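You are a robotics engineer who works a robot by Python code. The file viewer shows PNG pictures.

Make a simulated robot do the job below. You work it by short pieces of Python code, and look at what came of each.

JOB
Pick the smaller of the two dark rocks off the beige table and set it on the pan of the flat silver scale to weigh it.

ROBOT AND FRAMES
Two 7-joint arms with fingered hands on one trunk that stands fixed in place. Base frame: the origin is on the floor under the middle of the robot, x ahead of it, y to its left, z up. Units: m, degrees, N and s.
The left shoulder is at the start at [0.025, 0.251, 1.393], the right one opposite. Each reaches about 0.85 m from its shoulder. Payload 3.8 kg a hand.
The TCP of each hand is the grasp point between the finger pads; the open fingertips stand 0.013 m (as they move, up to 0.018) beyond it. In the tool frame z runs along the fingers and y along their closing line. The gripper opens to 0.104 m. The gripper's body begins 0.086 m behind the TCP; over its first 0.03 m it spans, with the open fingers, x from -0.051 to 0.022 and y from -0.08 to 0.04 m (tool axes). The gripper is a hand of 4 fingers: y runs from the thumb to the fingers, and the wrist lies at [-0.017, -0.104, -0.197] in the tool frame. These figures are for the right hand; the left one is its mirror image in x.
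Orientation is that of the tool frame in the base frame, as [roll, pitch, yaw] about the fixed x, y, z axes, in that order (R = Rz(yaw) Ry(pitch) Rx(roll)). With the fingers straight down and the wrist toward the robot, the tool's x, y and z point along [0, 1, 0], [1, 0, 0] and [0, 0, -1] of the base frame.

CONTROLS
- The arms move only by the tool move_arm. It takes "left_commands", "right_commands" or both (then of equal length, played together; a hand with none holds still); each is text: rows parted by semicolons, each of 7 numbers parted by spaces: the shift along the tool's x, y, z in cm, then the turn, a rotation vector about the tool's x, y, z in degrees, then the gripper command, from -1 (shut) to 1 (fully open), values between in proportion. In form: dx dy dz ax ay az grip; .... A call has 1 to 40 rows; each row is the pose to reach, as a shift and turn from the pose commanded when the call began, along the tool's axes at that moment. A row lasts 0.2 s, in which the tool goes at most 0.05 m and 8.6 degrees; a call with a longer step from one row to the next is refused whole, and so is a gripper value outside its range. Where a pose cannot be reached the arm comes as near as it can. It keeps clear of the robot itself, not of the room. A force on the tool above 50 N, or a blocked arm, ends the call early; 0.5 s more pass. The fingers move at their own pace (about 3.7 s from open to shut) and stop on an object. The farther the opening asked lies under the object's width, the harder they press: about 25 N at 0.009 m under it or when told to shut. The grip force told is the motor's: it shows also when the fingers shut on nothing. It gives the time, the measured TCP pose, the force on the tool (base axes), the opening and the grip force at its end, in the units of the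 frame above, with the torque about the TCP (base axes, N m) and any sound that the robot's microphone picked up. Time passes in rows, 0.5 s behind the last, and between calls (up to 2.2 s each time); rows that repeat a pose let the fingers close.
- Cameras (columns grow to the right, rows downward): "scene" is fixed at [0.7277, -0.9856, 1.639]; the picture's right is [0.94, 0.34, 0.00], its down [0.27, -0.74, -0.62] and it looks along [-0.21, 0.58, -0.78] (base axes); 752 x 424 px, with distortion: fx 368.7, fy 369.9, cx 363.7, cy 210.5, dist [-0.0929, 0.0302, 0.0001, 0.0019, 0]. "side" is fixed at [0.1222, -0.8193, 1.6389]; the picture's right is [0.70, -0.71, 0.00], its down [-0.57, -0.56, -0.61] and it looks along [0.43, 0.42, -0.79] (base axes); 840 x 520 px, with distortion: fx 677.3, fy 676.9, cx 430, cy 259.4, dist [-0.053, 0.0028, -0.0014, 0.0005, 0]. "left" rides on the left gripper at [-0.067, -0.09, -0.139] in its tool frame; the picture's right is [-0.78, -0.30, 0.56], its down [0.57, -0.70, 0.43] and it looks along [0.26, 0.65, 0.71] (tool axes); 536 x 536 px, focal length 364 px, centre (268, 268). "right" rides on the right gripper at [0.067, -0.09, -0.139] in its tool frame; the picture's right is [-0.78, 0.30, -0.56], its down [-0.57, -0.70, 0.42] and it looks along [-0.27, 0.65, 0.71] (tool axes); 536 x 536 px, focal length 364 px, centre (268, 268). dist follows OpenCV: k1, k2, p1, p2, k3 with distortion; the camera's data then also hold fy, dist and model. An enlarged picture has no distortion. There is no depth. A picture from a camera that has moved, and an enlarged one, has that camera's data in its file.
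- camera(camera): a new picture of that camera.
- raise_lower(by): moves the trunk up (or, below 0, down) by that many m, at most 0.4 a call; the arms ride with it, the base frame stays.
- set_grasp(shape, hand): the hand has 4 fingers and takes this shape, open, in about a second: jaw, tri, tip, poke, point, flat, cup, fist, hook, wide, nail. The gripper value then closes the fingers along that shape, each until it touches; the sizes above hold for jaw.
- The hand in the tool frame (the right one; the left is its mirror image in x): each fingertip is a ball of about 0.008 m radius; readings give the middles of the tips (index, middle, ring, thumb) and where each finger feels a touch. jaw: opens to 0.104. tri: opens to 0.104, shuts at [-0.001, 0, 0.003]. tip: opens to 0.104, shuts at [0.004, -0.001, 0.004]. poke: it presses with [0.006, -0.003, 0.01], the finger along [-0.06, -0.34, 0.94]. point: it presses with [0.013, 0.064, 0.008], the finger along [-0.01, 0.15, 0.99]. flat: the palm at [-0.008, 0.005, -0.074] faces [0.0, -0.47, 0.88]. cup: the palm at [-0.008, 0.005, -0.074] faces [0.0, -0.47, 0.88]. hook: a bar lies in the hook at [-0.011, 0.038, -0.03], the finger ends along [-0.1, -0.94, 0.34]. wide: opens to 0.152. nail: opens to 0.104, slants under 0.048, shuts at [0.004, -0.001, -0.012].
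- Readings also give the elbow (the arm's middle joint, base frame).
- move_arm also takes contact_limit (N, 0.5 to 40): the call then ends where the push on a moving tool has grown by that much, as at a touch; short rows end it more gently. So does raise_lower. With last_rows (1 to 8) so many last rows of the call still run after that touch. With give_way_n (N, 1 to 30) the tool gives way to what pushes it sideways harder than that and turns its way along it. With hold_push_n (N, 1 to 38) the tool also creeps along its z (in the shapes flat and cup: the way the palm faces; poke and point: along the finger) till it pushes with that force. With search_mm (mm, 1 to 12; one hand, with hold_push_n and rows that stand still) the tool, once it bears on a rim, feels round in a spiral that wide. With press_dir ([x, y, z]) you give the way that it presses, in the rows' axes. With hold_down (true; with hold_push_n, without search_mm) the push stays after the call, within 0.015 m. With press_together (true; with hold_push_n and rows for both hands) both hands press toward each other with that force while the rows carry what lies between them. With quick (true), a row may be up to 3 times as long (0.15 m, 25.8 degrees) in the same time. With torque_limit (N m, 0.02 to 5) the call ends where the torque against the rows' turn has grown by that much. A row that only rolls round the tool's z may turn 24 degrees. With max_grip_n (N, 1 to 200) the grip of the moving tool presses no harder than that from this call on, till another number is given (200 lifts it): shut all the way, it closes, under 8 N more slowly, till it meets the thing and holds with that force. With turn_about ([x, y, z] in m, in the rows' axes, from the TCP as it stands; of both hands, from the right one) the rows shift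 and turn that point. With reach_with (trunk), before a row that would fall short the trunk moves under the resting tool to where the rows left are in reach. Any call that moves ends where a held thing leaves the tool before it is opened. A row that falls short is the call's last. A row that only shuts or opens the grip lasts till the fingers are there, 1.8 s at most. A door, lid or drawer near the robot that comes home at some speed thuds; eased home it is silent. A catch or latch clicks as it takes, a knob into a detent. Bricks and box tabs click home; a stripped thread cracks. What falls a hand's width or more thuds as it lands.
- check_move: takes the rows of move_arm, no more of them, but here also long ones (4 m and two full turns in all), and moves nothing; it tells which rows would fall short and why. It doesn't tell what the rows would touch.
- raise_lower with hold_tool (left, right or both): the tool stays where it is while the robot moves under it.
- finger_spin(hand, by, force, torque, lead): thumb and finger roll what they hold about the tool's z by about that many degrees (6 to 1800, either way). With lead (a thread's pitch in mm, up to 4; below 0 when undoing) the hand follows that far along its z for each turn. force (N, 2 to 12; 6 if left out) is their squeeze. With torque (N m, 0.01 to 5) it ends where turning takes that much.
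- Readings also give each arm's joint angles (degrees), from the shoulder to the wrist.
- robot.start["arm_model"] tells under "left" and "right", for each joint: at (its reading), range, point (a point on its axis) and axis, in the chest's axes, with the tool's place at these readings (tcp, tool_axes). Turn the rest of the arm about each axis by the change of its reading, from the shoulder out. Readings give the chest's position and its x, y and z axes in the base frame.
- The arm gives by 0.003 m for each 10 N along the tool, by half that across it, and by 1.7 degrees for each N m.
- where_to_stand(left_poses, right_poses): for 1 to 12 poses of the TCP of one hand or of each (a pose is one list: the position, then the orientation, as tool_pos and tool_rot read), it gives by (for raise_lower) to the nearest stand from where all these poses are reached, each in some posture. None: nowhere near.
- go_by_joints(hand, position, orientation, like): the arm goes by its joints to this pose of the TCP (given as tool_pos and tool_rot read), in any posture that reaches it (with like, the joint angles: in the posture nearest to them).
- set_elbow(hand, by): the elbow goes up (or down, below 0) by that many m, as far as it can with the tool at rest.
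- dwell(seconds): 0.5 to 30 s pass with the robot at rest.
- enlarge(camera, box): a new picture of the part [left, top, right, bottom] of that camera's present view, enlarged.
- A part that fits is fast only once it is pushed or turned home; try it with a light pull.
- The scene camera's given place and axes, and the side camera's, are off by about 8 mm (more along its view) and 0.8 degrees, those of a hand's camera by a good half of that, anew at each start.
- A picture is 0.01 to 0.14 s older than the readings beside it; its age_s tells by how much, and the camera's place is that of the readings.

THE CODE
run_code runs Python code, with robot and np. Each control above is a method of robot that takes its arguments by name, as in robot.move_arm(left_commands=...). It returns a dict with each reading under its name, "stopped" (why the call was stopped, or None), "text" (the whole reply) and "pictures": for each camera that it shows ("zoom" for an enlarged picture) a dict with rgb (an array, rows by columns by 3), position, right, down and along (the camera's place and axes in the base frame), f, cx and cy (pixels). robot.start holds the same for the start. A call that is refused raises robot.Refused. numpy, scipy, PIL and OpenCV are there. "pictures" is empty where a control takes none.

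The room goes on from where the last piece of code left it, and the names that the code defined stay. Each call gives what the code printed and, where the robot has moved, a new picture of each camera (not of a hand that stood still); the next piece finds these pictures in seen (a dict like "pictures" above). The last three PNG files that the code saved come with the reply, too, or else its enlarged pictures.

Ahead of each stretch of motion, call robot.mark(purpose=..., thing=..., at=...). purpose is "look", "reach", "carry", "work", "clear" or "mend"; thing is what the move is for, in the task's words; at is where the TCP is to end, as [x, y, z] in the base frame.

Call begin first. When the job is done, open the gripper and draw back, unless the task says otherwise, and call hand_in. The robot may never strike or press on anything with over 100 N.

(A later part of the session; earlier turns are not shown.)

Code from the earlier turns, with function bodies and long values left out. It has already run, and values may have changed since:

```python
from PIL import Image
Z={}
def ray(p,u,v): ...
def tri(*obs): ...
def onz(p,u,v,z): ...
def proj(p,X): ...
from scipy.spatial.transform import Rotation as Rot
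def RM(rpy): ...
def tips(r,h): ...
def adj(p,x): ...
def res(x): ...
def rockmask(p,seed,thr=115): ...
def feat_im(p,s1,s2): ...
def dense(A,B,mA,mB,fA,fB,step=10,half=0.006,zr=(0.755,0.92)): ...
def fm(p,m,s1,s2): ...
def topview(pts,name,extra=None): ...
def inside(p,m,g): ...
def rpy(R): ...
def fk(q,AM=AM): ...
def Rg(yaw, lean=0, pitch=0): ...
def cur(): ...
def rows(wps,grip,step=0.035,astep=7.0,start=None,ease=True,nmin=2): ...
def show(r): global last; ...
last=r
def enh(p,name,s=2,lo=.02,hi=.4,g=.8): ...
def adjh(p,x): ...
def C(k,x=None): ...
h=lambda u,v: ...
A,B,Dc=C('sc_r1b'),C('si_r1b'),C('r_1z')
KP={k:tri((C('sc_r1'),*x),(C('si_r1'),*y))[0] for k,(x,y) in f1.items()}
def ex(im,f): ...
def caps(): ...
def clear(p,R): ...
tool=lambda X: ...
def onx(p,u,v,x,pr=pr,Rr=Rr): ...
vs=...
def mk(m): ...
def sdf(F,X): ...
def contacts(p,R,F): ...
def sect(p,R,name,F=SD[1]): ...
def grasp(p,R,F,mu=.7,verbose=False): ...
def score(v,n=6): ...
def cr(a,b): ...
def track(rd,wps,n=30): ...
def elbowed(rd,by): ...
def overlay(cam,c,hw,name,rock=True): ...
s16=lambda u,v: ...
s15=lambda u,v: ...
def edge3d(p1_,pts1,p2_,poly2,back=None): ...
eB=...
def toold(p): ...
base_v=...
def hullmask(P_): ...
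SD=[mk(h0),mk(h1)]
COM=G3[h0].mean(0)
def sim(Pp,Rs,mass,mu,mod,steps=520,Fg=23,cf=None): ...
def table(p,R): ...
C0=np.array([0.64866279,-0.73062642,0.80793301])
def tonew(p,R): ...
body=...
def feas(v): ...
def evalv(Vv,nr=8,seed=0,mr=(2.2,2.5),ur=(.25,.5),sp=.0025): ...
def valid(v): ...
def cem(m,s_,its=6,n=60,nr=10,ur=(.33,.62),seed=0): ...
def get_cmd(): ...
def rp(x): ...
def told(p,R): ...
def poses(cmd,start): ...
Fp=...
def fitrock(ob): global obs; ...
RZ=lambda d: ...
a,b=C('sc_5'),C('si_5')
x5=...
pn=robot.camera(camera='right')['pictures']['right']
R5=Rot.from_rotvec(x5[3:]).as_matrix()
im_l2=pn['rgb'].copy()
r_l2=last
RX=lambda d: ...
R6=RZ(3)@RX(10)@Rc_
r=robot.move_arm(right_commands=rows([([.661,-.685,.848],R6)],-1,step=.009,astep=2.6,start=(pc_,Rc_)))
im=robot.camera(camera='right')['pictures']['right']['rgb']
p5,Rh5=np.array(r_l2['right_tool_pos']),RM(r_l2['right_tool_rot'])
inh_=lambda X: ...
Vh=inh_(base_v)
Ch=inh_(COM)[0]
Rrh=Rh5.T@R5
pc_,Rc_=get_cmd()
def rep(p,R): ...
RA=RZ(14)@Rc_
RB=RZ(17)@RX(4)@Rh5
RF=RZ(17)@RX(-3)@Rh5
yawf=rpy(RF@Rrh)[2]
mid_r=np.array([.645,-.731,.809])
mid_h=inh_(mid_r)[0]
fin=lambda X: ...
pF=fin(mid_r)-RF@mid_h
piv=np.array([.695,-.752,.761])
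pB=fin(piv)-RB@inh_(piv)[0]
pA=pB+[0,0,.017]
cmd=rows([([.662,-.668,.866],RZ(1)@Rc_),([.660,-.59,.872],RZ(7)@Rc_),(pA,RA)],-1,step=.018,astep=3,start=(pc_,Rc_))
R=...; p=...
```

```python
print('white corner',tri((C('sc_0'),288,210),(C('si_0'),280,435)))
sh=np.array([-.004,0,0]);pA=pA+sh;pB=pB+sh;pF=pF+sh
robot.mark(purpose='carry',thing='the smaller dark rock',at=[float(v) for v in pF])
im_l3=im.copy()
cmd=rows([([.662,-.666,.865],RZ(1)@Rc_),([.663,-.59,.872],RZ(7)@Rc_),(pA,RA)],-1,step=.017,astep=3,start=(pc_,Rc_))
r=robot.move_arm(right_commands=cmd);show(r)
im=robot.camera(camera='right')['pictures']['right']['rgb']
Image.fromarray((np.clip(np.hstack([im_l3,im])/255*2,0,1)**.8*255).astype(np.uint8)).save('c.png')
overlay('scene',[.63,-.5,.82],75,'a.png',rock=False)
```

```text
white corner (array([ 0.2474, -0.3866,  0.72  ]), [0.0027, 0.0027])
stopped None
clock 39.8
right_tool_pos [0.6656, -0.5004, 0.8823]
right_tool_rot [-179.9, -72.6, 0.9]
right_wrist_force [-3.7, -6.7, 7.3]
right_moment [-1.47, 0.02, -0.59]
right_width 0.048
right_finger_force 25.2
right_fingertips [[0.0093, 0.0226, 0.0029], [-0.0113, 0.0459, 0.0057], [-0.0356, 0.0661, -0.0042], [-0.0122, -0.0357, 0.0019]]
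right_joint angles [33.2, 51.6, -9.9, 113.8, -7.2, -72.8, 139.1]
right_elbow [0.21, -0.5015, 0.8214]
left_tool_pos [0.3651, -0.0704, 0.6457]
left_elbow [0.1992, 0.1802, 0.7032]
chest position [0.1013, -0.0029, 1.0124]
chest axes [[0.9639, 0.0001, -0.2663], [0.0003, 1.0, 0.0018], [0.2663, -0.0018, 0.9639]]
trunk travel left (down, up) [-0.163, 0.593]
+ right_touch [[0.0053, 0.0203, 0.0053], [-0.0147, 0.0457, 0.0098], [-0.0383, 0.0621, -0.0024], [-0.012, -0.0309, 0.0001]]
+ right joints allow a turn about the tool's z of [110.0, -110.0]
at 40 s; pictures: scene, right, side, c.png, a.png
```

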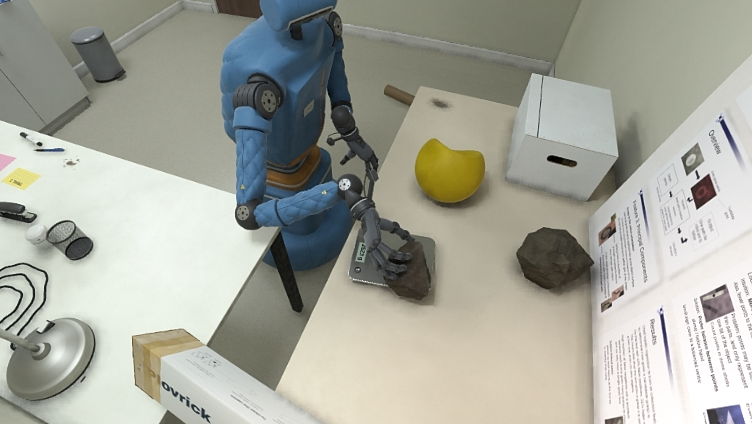

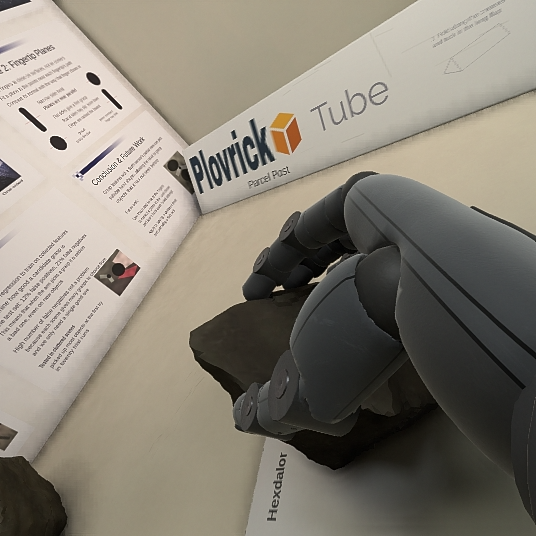

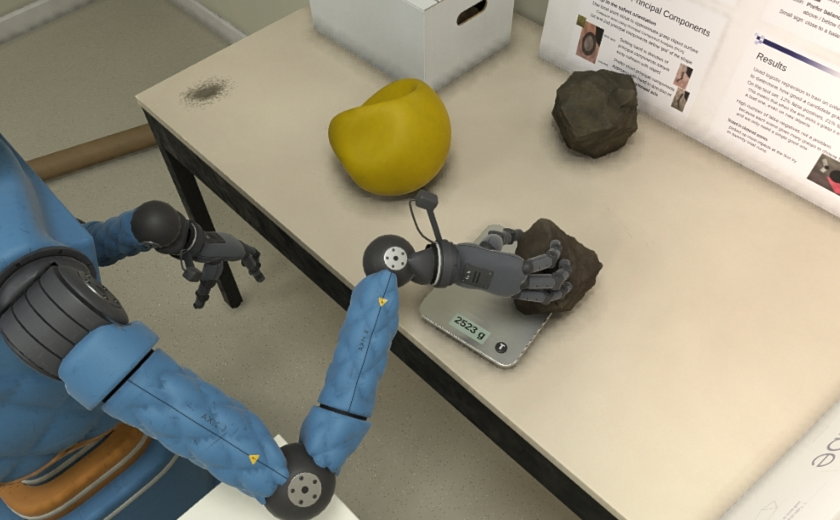

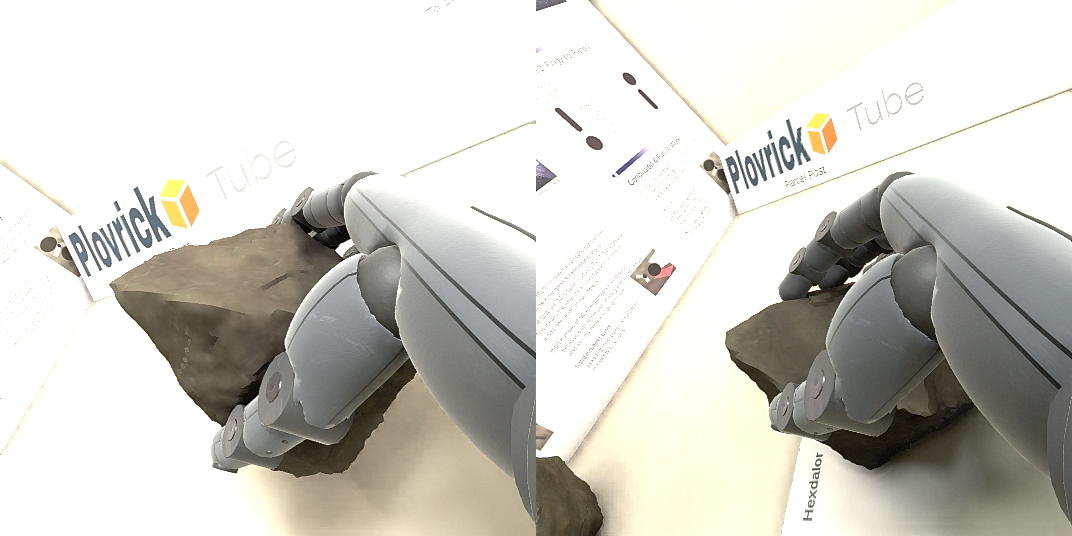

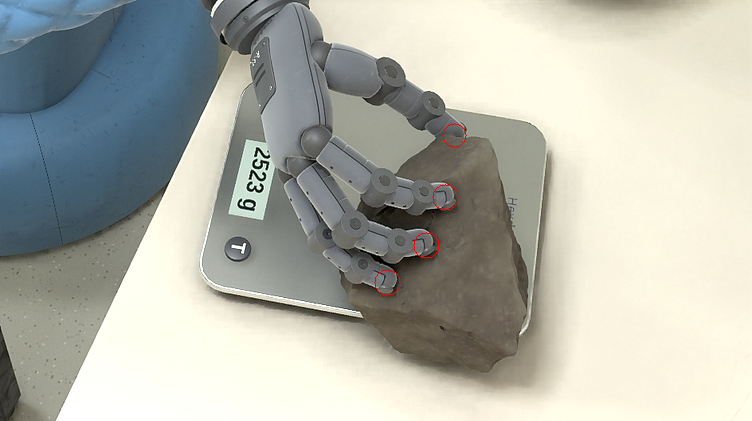

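```python
print(last['text'])
r_s2=last
Z['sc_7']=robot.enlarge(camera='scene',box=[345,220,445,320])['pictures']['zoom']
Z['si_7']=robot.enlarge(camera='side',box=[480,200,620,330])['pictures']['zoom']
Z['si_7s']=robot.enlarge(camera='side',box=[410,215,610,380])['pictures']['zoom']
enh(Z['sc_7'],'a.png',hi=.7,s=1.6);enh(Z['si_7'],'b.png',hi=.7,s=1.5);Image.fromarray(Z['si_7s']['rgb']).save('c.png')
```

```text
clock: 39.8
left_tool_pos: [0.3651, -0.0704, 0.6457]
left_tool_rot: [-168.0, -0.3, 90.0]
left_wrist_force: [0.4, 0.3, 0.4]
left_moment: [0.02, 0.01, -0.02]
left_width: 0.1036
left_finger_force: 0.0
left_shape: jaw
left_fingertips: [[-0.0124, 0.0595, 0.002], [0.0108, 0.0597, 0.0044], [0.0352, 0.0597, -0.0006], [-0.0001, -0.0602, 0.0015]]
left_joint angles: [27.9, -7.9, -62.0, 115.0, -16.4, -115.1, 54.1]
left_elbow: [0.1992, 0.1802, 0.7032]
right_tool_pos: [0.6656, -0.5004, 0.8823]
right_tool_rot: [-179.9, -72.6, 0.9]
right_wrist_force: [-3.7, -6.7, 7.3]
right_moment: [-1.47, 0.02, -0.59]
right_width: 0.048
right_finger_force: 25.2
right_shape: wide
right_fingertips: [[0.0093, 0.0226, 0.0029], [-0.0113, 0.0459, 0.0057], [-0.0356, 0.0661, -0.0042], [-0.0122, -0.0357, 0.0019]]
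right_touch: [[0.0053, 0.0203, 0.0053], [-0.0147, 0.0457, 0.0098], [-0.0383, 0.0621, -0.0024], [-0.012, -0.0309, 0.0001]]
right_joint angles: [33.2, 51.6, -9.9, 113.8, -7.2, -72.8, 139.1]
right_elbow: [0.21, -0.5015, 0.8214]
right joints allow a turn about the tool's z of: [110.0, -110.0]
trunk travel left (down, up): [-0.163, 0.593]
chest position: [0.1013, -0.0029, 1.0124]
chest axes: [[0.9639, 0.0001, -0.2663], [0.0003, 1.0, 0.0018], [0.2663, -0.0018, 0.9639]]
at 40 s; pictures: a.png, b.png, c.png
```

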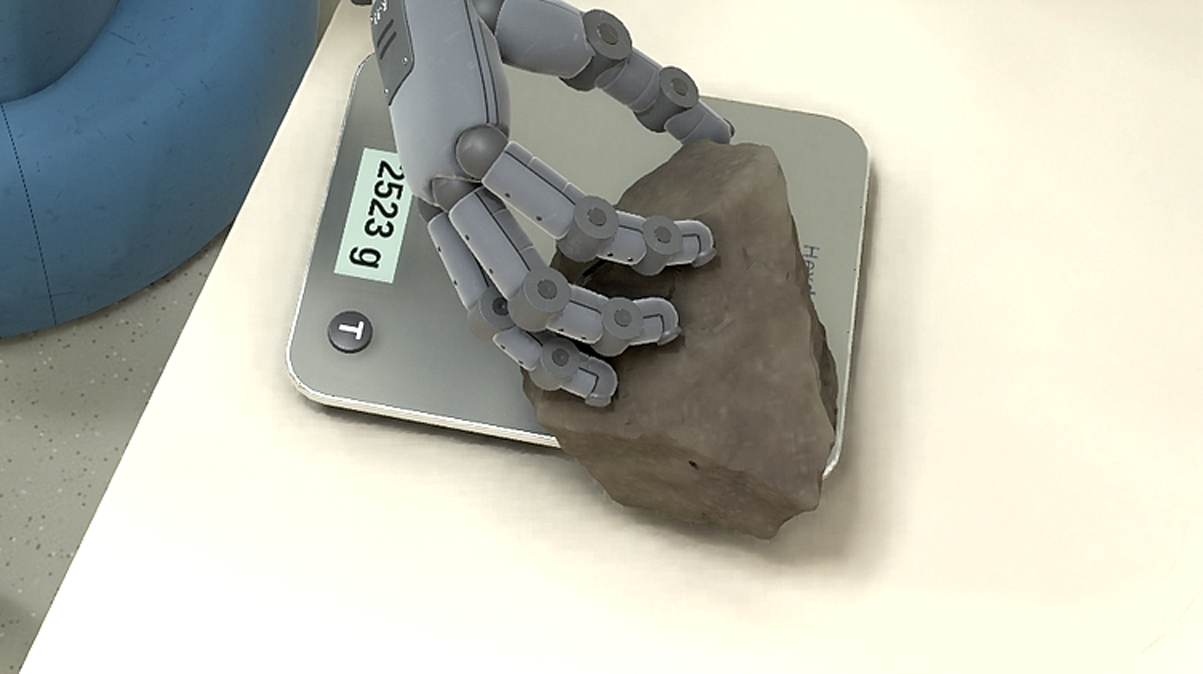

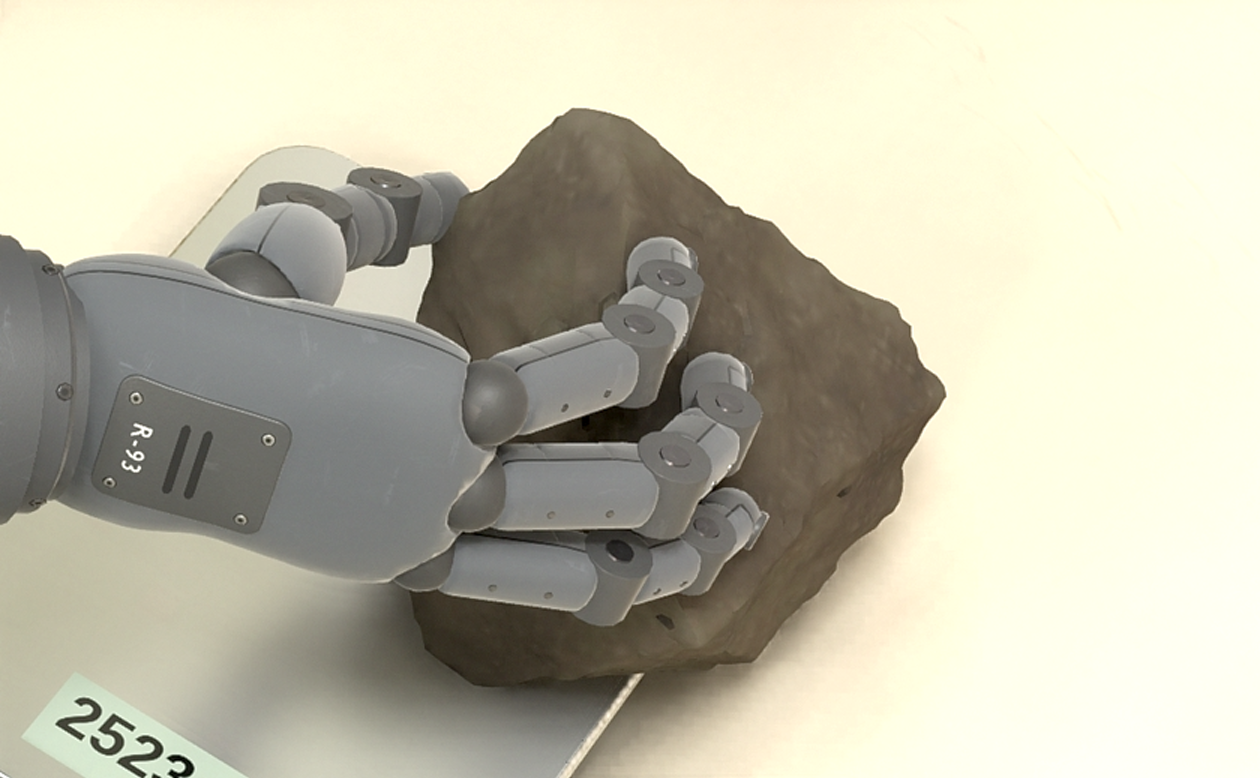

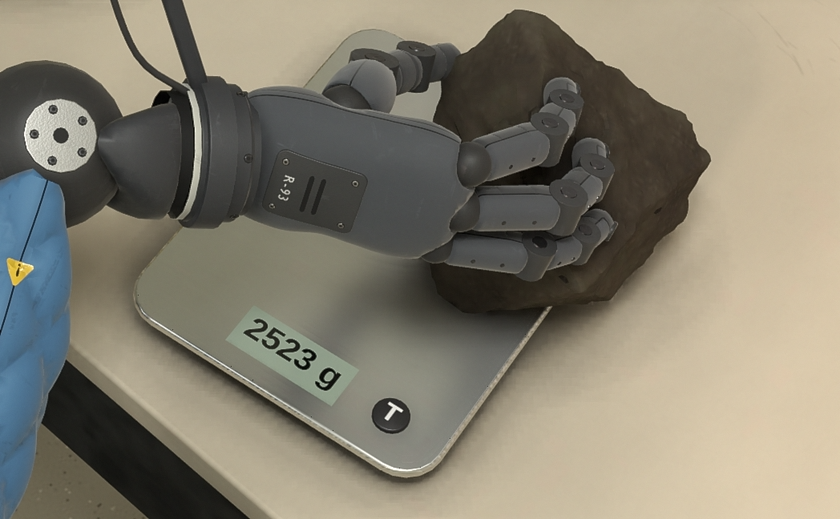

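```python
a,b,c=C('sc_7'),C('si_7'),C('si_7s')
Fp['hole']=np.array([.6797,-.7762,.8226]);Fp['co']=KP['corner'];Fp['tL']=KP['topL']
Fp['h2']=tri((A,*h(478,535)),(B,*h(895,795)))[0]
xr=np.array([.02,.2,.02,0,0,-.3])
x7=fitrock([('cR',a,s16(817,508)),('cR',b,s15(945,392)),('hole',a,s16(693,465)),('hole',b,s15(843,492)),('co',a,s16(539,419)),('tL',a,s16(692,143))])
R7=Rot.from_rotvec(x7[3:]).as_matrix();com7=C0+x7[:3]+R7@(COM-C0);print('com',com7)
old=np.array([[.5407,-.5444],[.5288,-.4603],[.5526,-.5195],[.5291,-.5197]])
new=np.array([tri((a,*s16(*x)),(c,*y))[0] for x,y in [((350,330),(391,415)),((364,148),(226,340)),((394,283),(359,370)),((334,273),(332,405))]]);print(new)
cs=np.array([onz(a,*s16(*q),.781) for q in [(277,387),(830,492),(871,124),(366,38)]]);print(cs,cs.mean(0))
e=onz(a,*s16(555,437),.781)-onz(a,*s16(320,393),.781);ys=np.degrees(np.arctan2(e[1],e[0]));print('scale yaw',ys)
co_=np.array([onz(C('si_s'),u,v,.781) for u,v in [(432,22),(702,207),(402,502),(135,278)]]);print(co_,co_.mean(0))
SC=cs.mean(0);print('com in scale frame',RZ(-ys)@(com7-SC));print(((C0+x7[:3]+(base_v-C0)@R7.T-SC)@RZ(ys))[base_v[:,2]<.77].round(3))
```

```text
[0.0277 0.2105 0.0122] [  7.7  -5.6 -19.3] 4.5
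lowest [[0.623, -0.52, 0.767], [0.632, -0.513, 0.767], [0.674, -0.562, 0.768], [0.619, -0.506, 0.771], [0.619, -0.507, 0.771], [0.671, -0.567, 0.771]]
com [ 0.67294234 -0.51998443  0.82166102]
[[ 0.5453 -0.5407  0.7823]
 [ 0.5209 -0.4594  0.784 ]
 [ 0.5539 -0.5138  0.7805]
 [ 0.5301 -0.5182  0.7822]]
[[ 0.5272 -0.573   0.781 ]
 [ 0.7395 -0.5426  0.781 ]
 [ 0.7157 -0.3732  0.781 ]
 [ 0.5012 -0.404   0.781 ]] [ 0.6209 -0.4732  0.781 ]
scale yaw 8.297144969836864
[[ 0.7326 -0.4072  0.781 ]
 [ 0.7339 -0.5739  0.781 ]
 [ 0.5154 -0.5735  0.781 ]
 [ 0.517  -0.4086  0.781 ]] [ 0.624725 -0.4908    0.781   ]
com in scale frame [ 0.0447463  -0.05380481  0.04066102]
[[ 0.061 -0.001  0.005]
 [-0.007 -0.033 -0.01 ]
 [ 0.036 -0.1   -0.01 ]
 [-0.005 -0.046 -0.014]
 [-0.007 -0.032 -0.01 ]
 [ 0.061 -0.002  0.004]
 [ 0.006 -0.041 -0.014]
 [ 0.039 -0.096 -0.013]
 [ 0.061 -0.02  -0.004]
 [ 0.086 -0.091 -0.005]]
at 40 s; pictures: none, as the robot has not moved
```

```python
print(Fp['h2'],tri((A,*h(478,535)),(B,*h(895,795))))
print(tri((a,*s16(817,508)),(b,*s15(945,392))),tri((a,*s16(693,465)),(b,*s15(843,492))),tri((a,*s16(539,419)),(b,*s15(703,637))),tri((a,*s16(768,539)),(b,*s15(897,508))),tri((a,*s16(622,503)),(b,*s15(752,661))))
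def hit(p,uv):
    o_,d=ray(p,*uv);t=np.arange(.3,1.2,.0003);X=o_+t[:,None]*d;return X[np.argmax(sdf(SD[0],X)<0)]
Fp['h3']=hit(B,h(1025,850));print(Fp['h3'],hit(A,h(810,704)))
Fp['b1']=vs[4];Fp['V3']=vs[2];Fp['V5']=eB[4];Fp['V2']=vs[0]
Z['r_7']=seen['right'];c7=C('r_7')
x7=fitrock([('cR',a,s16(817,508)),('cR',b,s15(945,392)),('h3',b,s15(664,621)),('co',a,s16(539,419)),('tL',a,s16(692,143)),('b1',a,s16(622,503)),('V3',b,s15(428,650)),('V5',b,s15(480,686)),('V2',c7,(334,469))])
R7=Rot.from_rotvec(x7[3:]).as_matrix();com7=C0+x7[:3]+R7@(COM-C0);print('com',com7,RZ(-ys)@(com7-SC));print(rp(x7).round(1))
```

```text
[ 0.6102 -0.7668  0.818 ] (array([ 0.6102, -0.7668,  0.818 ]), [0.0009, 0.0009])
(array([ 0.736 , -0.5724,  0.8246]), [0.0004, 0.0004]) (array([ 0.6902, -0.5739,  0.8294]), [0.0003, 0.0003]) (array([ 0.6327, -0.5756,  0.8295]), [0.0004, 0.0004]) (array([ 0.7223, -0.5748,  0.7919]), [0.0004, 0.0004]) (array([ 0.667 , -0.5734,  0.7798]), [0.0002, 0.0002])
[ 0.61852328 -0.7835199   0.81407597] [ 0.67917431 -0.774191    0.81537395]
[0.0253 0.2074 0.0168] [  2.1   0.  -16.2] 4.0
lowest [[0.667, -0.569, 0.776], [0.713, -0.555, 0.777], [0.624, -0.522, 0.777], [0.614, -0.529, 0.779], [0.675, -0.49, 0.779], [0.665, -0.573, 0.78]]
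com [ 0.67070032 -0.52318354  0.82664627] [ 0.04206609 -0.05664689  0.04564627]
[ 0.1 -1.3  0.4  0.1  0.1  0.8  0.8  1.8  2.6 -2.4 -2.8 -1.   1.8  4.
 -1.2 -0.7 -1.5  0.6]
at 40 s; pictures: none, as the robot has not moved
```

```python
tz=np.r_[x7[:2],.0185];Rz=RZ(rpy(R7)[2])
v3=np.array([.656,-.7258,.798,12,67,20]);pg3,RG3=tonew(v3[:3],Rg(*v3[3:]));print(pg3,rpy(RG3))
robot.mark(purpose='mend',thing='the smaller dark rock',at=[float(v) for v in pg3])
r=robot.move_arm(right_commands='0 0 0 0 0 0 1; 0 0 0 0 0 0 1');show(r)
track(last,[(pg3,RG3),(pg3+[-.03,.052,0],RZ(12)@RG3),(pg3+[-.11,.06,.06],RZ(12)@RG3)],n=8)
Z['sc_8']=robot.enlarge(camera='scene',box=[345,220,445,320])['pictures']['zoom']
Z['si_8']=robot.enlarge(camera='side',box=[480,200,620,330])['pictures']['zoom']
enh(Z['sc_8'],'a.png',hi=.6,s=1.6);enh(Z['si_8'],'b.png',hi=.6,s=1.5)
```

```text
[ 0.68231619 -0.52064942  0.8165    ] [160.         -67.          -4.17188947]
stopped None
clock 42.3
right_tool_pos [0.6697, -0.4941, 0.8698]
right_tool_rot [-170.5, -71.6, -7.0]
right_wrist_force [-0.3, -2.6, 1.3]
right_moment [-0.14, 0.04, -0.04]
right_width 0.152
right_finger_force 0.1
right_fingertips [[0.0155, 0.0816, -0.0147], [-0.0106, 0.0833, -0.0129], [-0.0369, 0.0836, -0.0163], [0.0, -0.0831, -0.014]]
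right_joint angles [32.7, 51.0, -9.6, 113.4, -4.7, -72.2, 139.5]
right_elbow [0.2104, -0.4967, 0.8215]
left_tool_pos [0.3654, -0.0705, 0.646]
left_elbow [0.1992, 0.1802, 0.7032]
chest position [0.103, -0.0011, 1.0131]
chest axes [[0.9636, 0.0004, -0.2674], [0.0001, 1.0, 0.0017], [0.2674, -0.0016, 0.9636]]
trunk travel left (down, up) [-0.163, 0.593]
+ left_mean force [-0.04, 0.04, -0.01]
+ right_mean force [-1.79, -2.07, 3.65]
+ right_touch [None, None, [-0.0404, 0.0799, -0.0149], None]
+ right joints allow a turn about the tool's z of [110.0, -110.0]
[ 45.  37. -23.  94. -32. -89. 143.] elbow [ 0.273 -0.435  0.793] wrist [ 0.551 -0.345  0.859]
[ 35.  42. -23. 110. -28. -87. 141.] elbow [ 0.23  -0.457  0.787] wrist [ 0.487 -0.324  0.859]
[  27.   50.  -15.  132.  -22. -100.  137.] elbow [ 0.192 -0.491  0.806] wrist [ 0.407 -0.316  0.919]
at 42 s; pictures: scene, right, side, a.png, b.png
```

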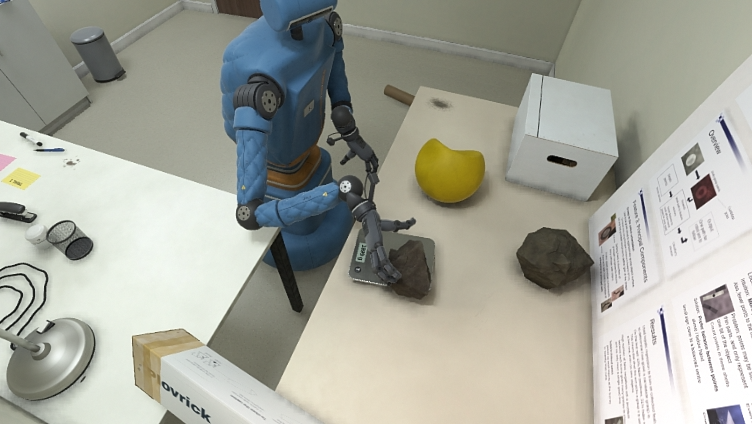

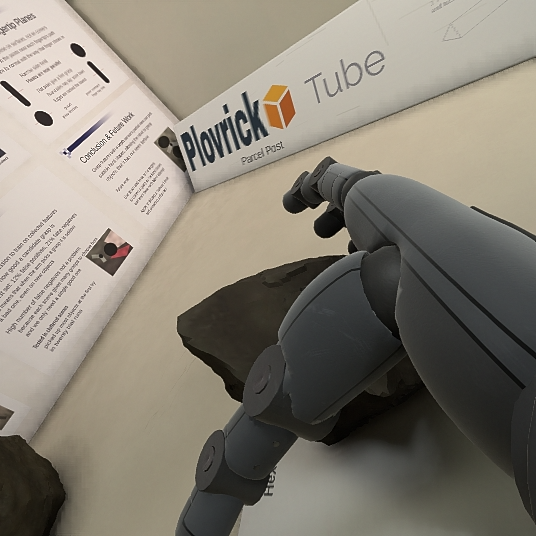

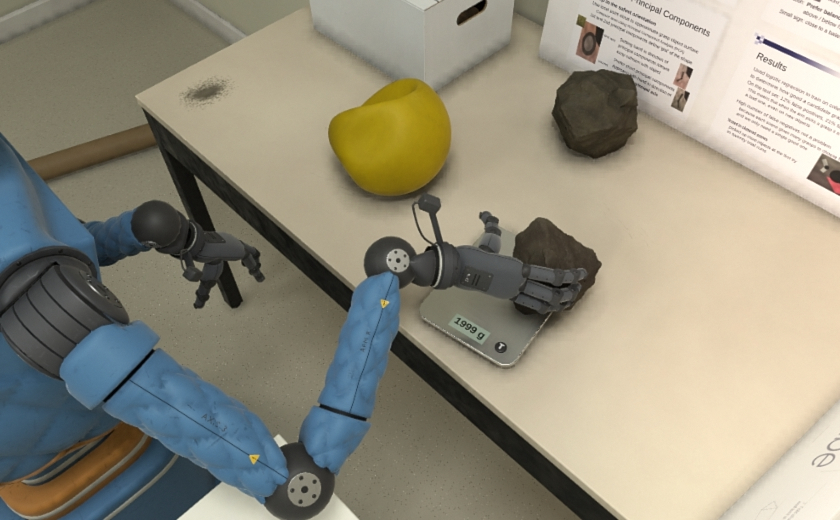

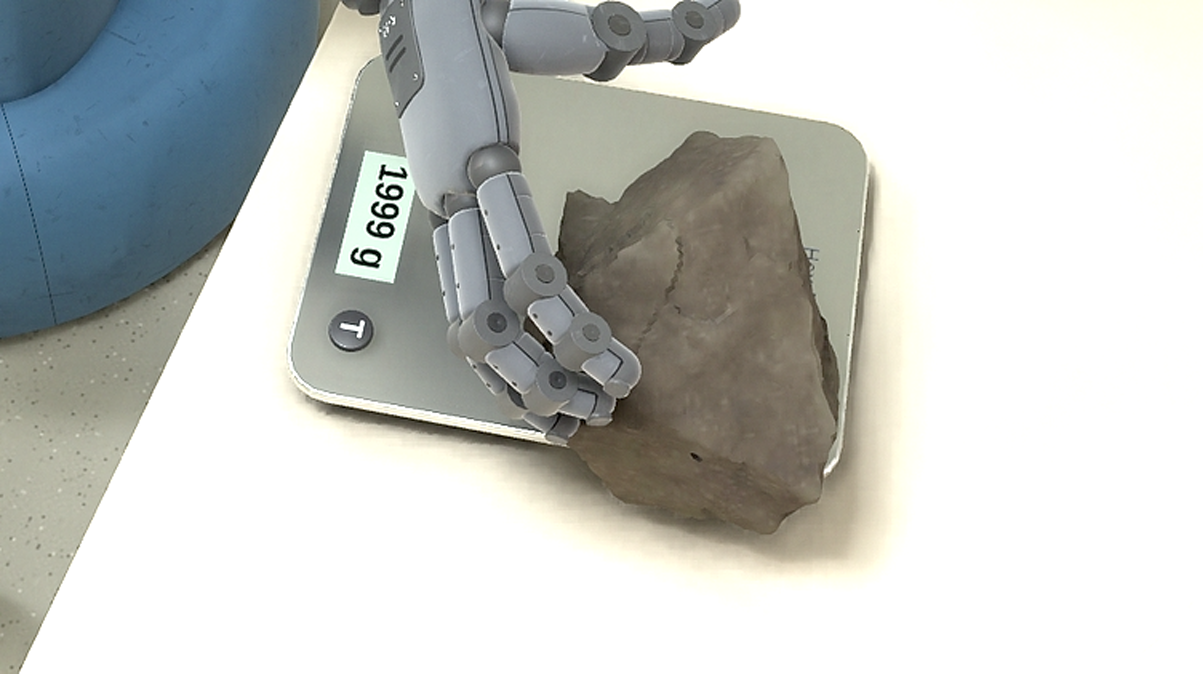

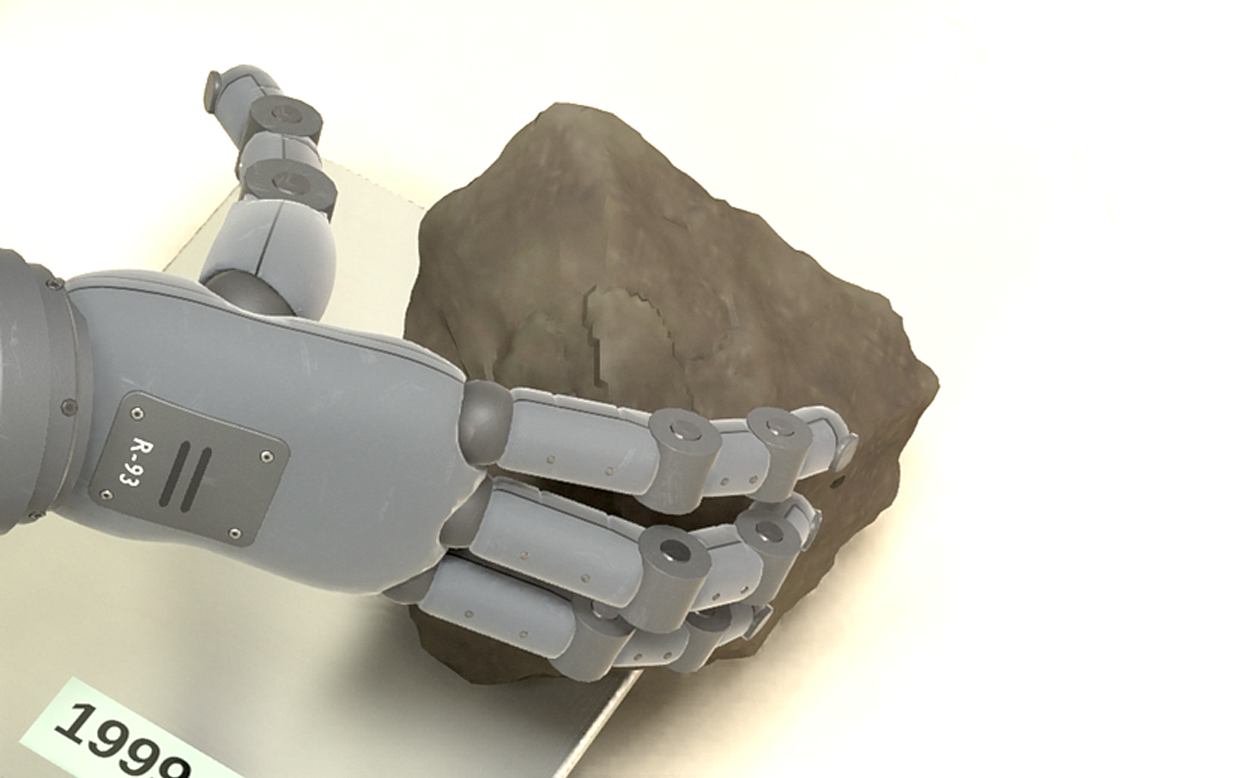

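```python
a,b=C('sc_8'),C('si_8');xr=x7
x8=fitrock([('cR',a,s16(819,501)),('cR',b,s15(940,384)),('tL',a,s16(697,131)),('sp',a,s16(568,192)),('cj',a,s16(680,311)),('cj',b,s15(692,359)),('ck',b,s15(588,296)),('c2',b,s15(600,385)),('c2',a,s16(618,255)),('V3',b,s15(420,647)),('V5',b,s15(472,684))])
R8=Rot.from_rotvec(x8[3:]).as_matrix();com8=C0+x8[:3]+R8@(COM-C0);print(com8)
tz=np.r_[x8[:2],.019];Rz=RZ(rpy(R8)[2]);pg3,RG3=tonew(v3[:3],Rg(*v3[3:]));print(pg3,rpy(RG3))
pc_,Rc_=get_cmd();print(pc_)
goal=SC+RZ(ys)@[.02,0,0];print('goal',goal)
dyaw=18;pF=goal+RZ(dyaw)@(pg3-com8);pF[2]=pg3[2];RF=RZ(dyaw)@RG3;print(pF)
track(elbowed(last,.04),[(pg3,RG3),(pF,RF),(pF+[-.08,.01,.06],RF)],n=8)
pb3=pg3-RG3[:,2]*.014+[0,-.002,0]
def approach():
    Rm=Rc_@Rot.from_rotvec(Rot.from_matrix(Rc_.T@RG3).as_rotvec()*.5).as_matrix()
    return rows([([.666,-.517,.862],Rm),(pb3,RG3)],1,step=.011,astep=4,start=(pc_,Rc_))
cmd=approach()
for p,R in poses(cmd,(pc_,Rc_))+[(pg3,RG3)]: print(p.round(3),np.round(contacts(*told(p,R),SD[1])[1:3],4),((p+body[:4,:3]@R.T)[:,2]-body[:4,3]).round(3))
print(robot.check_move(right_commands=cmd)['text'])
```

```text
[0.0249 0.2101 0.0172] [  0.3  -0.2 -16.6] 4.1
lowest [[0.666, -0.568, 0.778], [0.623, -0.52, 0.778], [0.712, -0.554, 0.778], [0.674, -0.488, 0.778], [0.613, -0.527, 0.78], [0.664, -0.572, 0.782]]
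[ 0.67034941 -0.52036678  0.82707338]
[ 0.68197335 -0.51797475  0.817     ] [160.        -67.         -4.5837787]
[ 0.66911948 -0.49461802  0.8671769 ]
goal [ 0.64069066 -0.47031386  0.781     ]
[ 0.65100651 -0.46444691  0.817     ]
by 0.04 [ 37.  60. -20. 113.  -2. -73. 150.]
[ 49.  42. -33.  94. -26. -93. 149.] elbow [ 0.279 -0.455  0.816] wrist [ 0.552 -0.342  0.86 ]
[ 38.  53. -31. 113. -20. -85. 150.] elbow [ 0.222 -0.496  0.827] wrist [ 0.473 -0.337  0.86 ]
[ 29.  64. -23. 134. -12. -98. 150.] elbow [ 0.183 -0.534  0.869] wrist [ 0.393 -0.327  0.92 ]
[ 0.668 -0.5    0.867] [0.0285 0.0007] [0.877 0.858 0.854 0.848]
[ 0.667 -0.507  0.866] [0.03   0.0075] [0.877 0.858 0.854 0.849]
[ 0.667 -0.513  0.865] [0.031  0.0136] [0.875 0.857 0.853 0.848]
[ 0.666 -0.517  0.863] [0.0315 0.0155] [0.872 0.855 0.851 0.848]
[ 0.666 -0.517  0.86 ] [0.0313 0.0144] [0.868 0.851 0.848 0.845]
[ 0.666 -0.516  0.852] [0.028  0.0132] [0.859 0.843 0.841 0.838]
[ 0.668 -0.516  0.842] [0.0231 0.013 ] [0.847 0.832 0.83  0.829]
[ 0.669 -0.515  0.831] [0.0171 0.0118] [0.835 0.821 0.82  0.819]
[ 0.67  -0.514  0.822] [0.0118 0.0094] [0.825 0.811 0.81  0.81 ]
[ 0.682 -0.518  0.817] [-0.0001  0.0015] [0.82  0.806 0.805 0.804]
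every row is in reach
right fingertips at the last pose, as now bent (base frame): [[0.632, -0.583, 0.853], [0.623, -0.585, 0.828], [0.609, -0.583, 0.806], [0.692, -0.432, 0.816]]
at 42 s; pictures: scene, side
```

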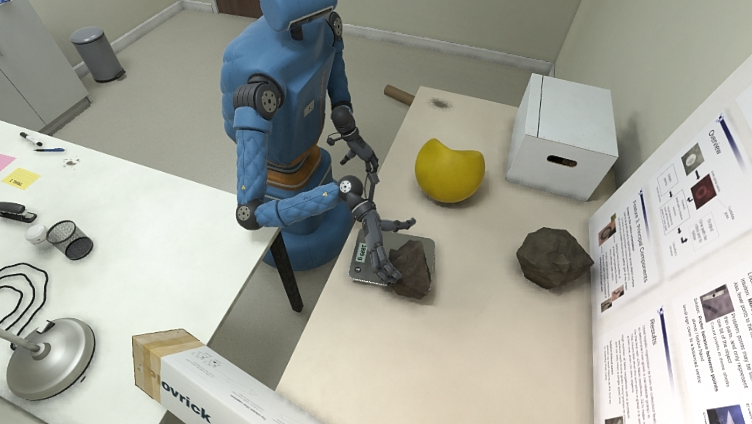

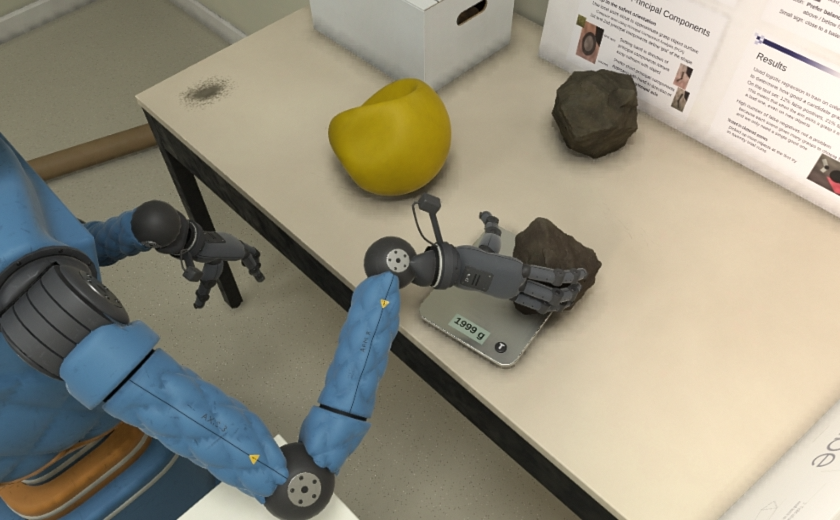

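```python
robot.mark(purpose='mend',thing='the smaller dark rock',at=[float(v) for v in pg3])
r=robot.set_elbow(hand='right',by=.04);last=r;print(r['stopped'],r['right_elbow'],r['right_tool_pos'])
pc_,Rc_=get_cmd()
r=robot.move_arm(right_commands=approach());show(r)
assert r['stopped'] is None and np.linalg.norm(r['right_wrist_force'])<4
pc_,Rc_=get_cmd()
r=robot.move_arm(right_commands=rows([(pg3+[0,0,.0005],RG3)],1,step=.004,ease=False,start=(pc_,Rc_)),contact_limit=4);show(r)
assert np.linalg.norm(cur()[0]-pg3)<.007
r=robot.move_arm(right_commands='0 0 0 0 0 0 -1; 0 0 0 0 0 0 -1');show(r);r_grip3=r
p,R=cur()
for t in r['right_touch']:
    if t is not None: print(told(p+R@t,R)[0].round(4))
overlay('scene',[.63,-.5,.82],75,'a.png',rock=False)
```

```text
None [0.2061, -0.5213, 0.8537] [0.67, -0.494, 0.8698]
stopped None
clock 45.3
right_tool_pos [0.6688, -0.5145, 0.8232]
right_tool_rot [159.3, -66.8, -4.2]
right_wrist_force [-0.2, -0.2, -0.4]
right_moment [-0.02, 0.01, -0.01]
right_width 0.152
right_finger_force 0.0
right_fingertips [[0.0155, 0.0816, -0.0147], [-0.0106, 0.0833, -0.0129], [-0.0369, 0.0836, -0.0163], [0.0, -0.0831, -0.014]]
right_joint angles [47.7, 43.6, -32.1, 98.7, -26.1, -96.5, 147.7]
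right_elbow [0.2706, -0.4615, 0.8146]
left_tool_pos [0.3656, -0.0703, 0.646]
left_elbow [0.2013, 0.1828, 0.7063]
chest position [0.1034, -0.0008, 1.0134]
chest axes [[0.9636, 0.0003, -0.2674], [0.0, 1.0, 0.0014], [0.2674, -0.0014, 0.9636]]
trunk travel left (down, up) [-0.163, 0.593]
+ right joints allow a turn about the tool's z of [230.0, -160.0]
stopped None
clock 47.1
right_tool_pos [0.682, -0.5183, 0.8174]
right_tool_rot [159.8, -66.9, -4.5]
right_wrist_force [-0.2, -0.2, 0.5]
right_moment [0.01, -0.02, 0.01]
right_width 0.152
right_finger_force 0.0
right_fingertips [[0.0155, 0.0816, -0.0147], [-0.0106, 0.0833, -0.0129], [-0.0369, 0.0836, -0.0163], [0.0, -0.0831, -0.014]]
right_joint angles [48.8, 42.3, -32.2, 95.2, -26.4, -94.1, 148.1]
right_elbow [0.2753, -0.4567, 0.8154]
left_tool_pos [0.3655, -0.0704, 0.6461]
left_elbow [0.2013, 0.1828, 0.7063]
chest position [0.1033, -0.0009, 1.0134]
chest axes [[0.9636, 0.0004, -0.2673], [0.0, 1.0, 0.0015], [0.2673, -0.0014, 0.9636]]
trunk travel left (down, up) [-0.163, 0.593]
+ right joints allow a turn about the tool's z of [230.0, -360.0]
stopped None
clock 49.2
right_tool_pos [0.6787, -0.5216, 0.8197]
right_tool_rot [158.4, -67.0, -3.8]
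right_wrist_force [-4.3, -6.2, 3.4]
right_moment [-0.18, 0.13, -0.23]
right_width 0.1184
right_finger_force 25.4
right_fingertips [[0.0127, 0.0618, -0.0004], [-0.0109, 0.0654, -0.0004], [-0.0347, 0.0612, -0.0004], [-0.001, -0.0567, -0.0002]]
right_joint angles [48.9, 42.4, -32.3, 95.0, -26.9, -94.6, 148.0]
right_elbow [0.2762, -0.4557, 0.8172]
left_tool_pos [0.3653, -0.0706, 0.6461]
left_elbow [0.2013, 0.1828, 0.7063]
chest position [0.1025, -0.0013, 1.0135]
chest axes [[0.9638, 0.0002, -0.2665], [0.0003, 1.0, 0.0018], [0.2665, -0.0019, 0.9638]]
trunk travel left (down, up) [-0.163, 0.593]
+ left_mean force [0.12, 0.03, 0.12]
+ right_mean force [-1.5, -1.62, 1.1]
+ right_touch [[0.0099, 0.0517, -0.0316], [-0.0105, 0.0643, -0.0106], None, [0.0002, -0.0509, -0.0066]]
+ right joints allow a turn about the tool's z of [230.0, -360.0]
[ 0.6223 -0.7747  0.8287]
[ 0.6322 -0.7924  0.8041]
[ 0.6543 -0.6791  0.796 ]
at 49 s; pictures: scene, right, side, a.png
```

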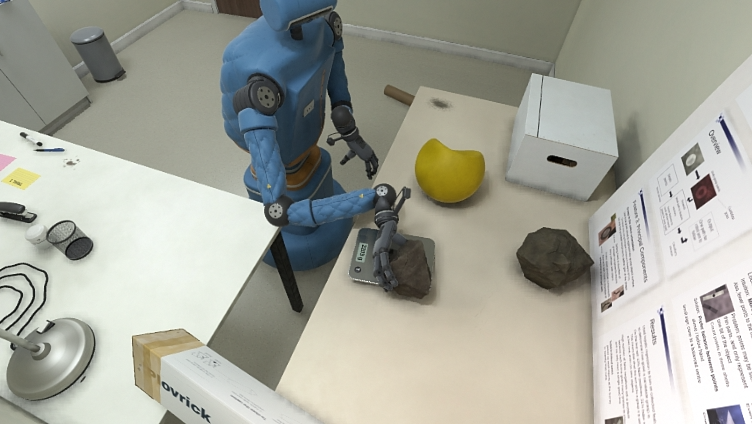

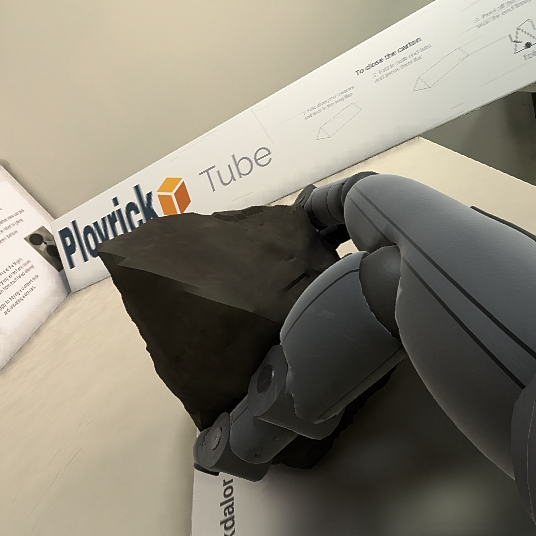

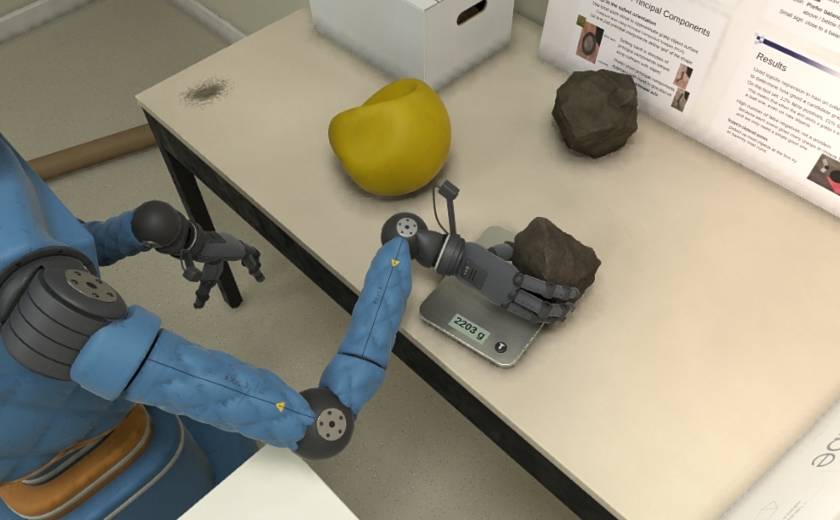

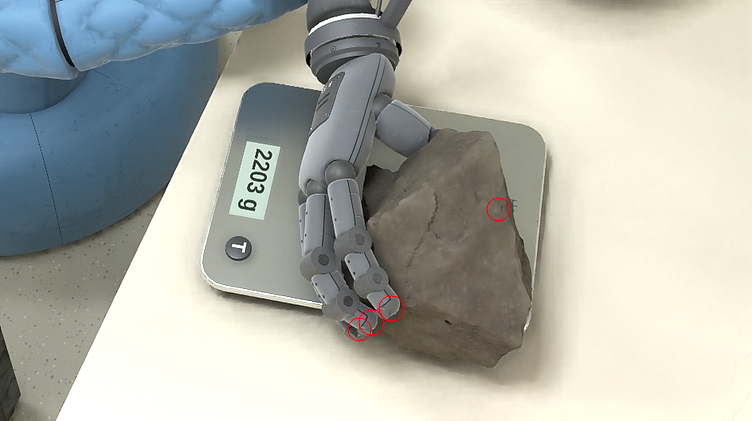

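```python
pc_,Rc_=get_cmd()
robot.mark(purpose='carry',thing='the smaller dark rock',at=[float(v) for v in pF])
NU=lambda d:Rot.from_rotvec(np.array([.28,.96,0])*-d,degrees=True).as_matrix()
w1=pc_+(pF-pc_)*.03+[0,0,.018];w2=pc_+(pF-pc_)*.5+[0,0,.022];w3=pc_+(pF-pc_)*.95+[0,0,.019];w4=pF+[0,0,.008]
# gentle take-up of the load, then one low arc
first=[(pc_+[0,0,z],NU(a_)@Rc_) for z,a_ in [(.003,.4),(.008,1.2),(.013,2.1)]]
seq=first+[(w1,NU(3)@Rc_)]+[(pc_+(pF-pc_)*t+[0,0,z],RZ(dyaw*t)@NU(3)@Rc_) for t,z in [(.12,.021),(.27,.022),(.45,.022),(.63,.022),(.8,.021),(.93,.019),(1,.015),(1,.011),(1,.008)]]
def seqrows(seq,g,start):
    p0,R0=start;return '; '.join('%.3f %.3f %.3f %.3f %.3f %.3f %.3f'%(*(R0.T@(p-p0)*100),*Rot.from_matrix(R0.T@R).as_rotvec(degrees=True),g) for p,R in seq)
r=robot.move_arm(right_commands=seqrows(seq,-1,(pc_,Rc_)));show(r)
Z['sc_9']=robot.enlarge(camera='scene',box=[340,205,440,305])['pictures']['zoom']
Z['si_9']=robot.enlarge(camera='side',box=[410,190,610,375])['pictures']['zoom']
enh(Z['sc_9'],'a.png',hi=.7,s=1.6);enh(Z['si_9'],'b.png',hi=.7,s=1.5)
```

```text
stopped None
clock 52.3
right_tool_pos [0.6503, -0.4643, 0.8322]
right_tool_rot [155.1, -70.2, 17.9]
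right_wrist_force [-3.5, 0.8, -5.6]
right_moment [-0.44, -0.12, -0.15]
right_width 0.0925
right_finger_force 25.2
right_fingertips [[0.0119, 0.0565, 0.0006], [-0.0109, 0.0654, -0.0004], [-0.0355, 0.0632, -0.0012], [-0.0046, -0.0564, 0.0015]]
right_joint angles [37.1, 52.7, -30.5, 114.6, -22.9, -85.7, 151.0]
right_elbow [0.218, -0.4969, 0.8265]
left_tool_pos [0.3655, -0.0703, 0.646]
left_elbow [0.2013, 0.1828, 0.7063]
chest position [0.1031, -0.0012, 1.0133]
chest axes [[0.9636, 0.0004, -0.2672], [0.0001, 1.0, 0.0018], [0.2672, -0.0017, 0.9636]]
trunk travel left (down, up) [-0.163, 0.593]
+ right_touch [[0.0099, 0.0461, -0.0336], [-0.0117, 0.0627, -0.0051], [-0.0323, 0.0573, -0.0199], [-0.0041, -0.05, -0.0057]]
+ right joints allow a turn about the tool's z of [120.0, -160.0]
at 52 s; pictures: scene, right, side, a.png, b.png
```

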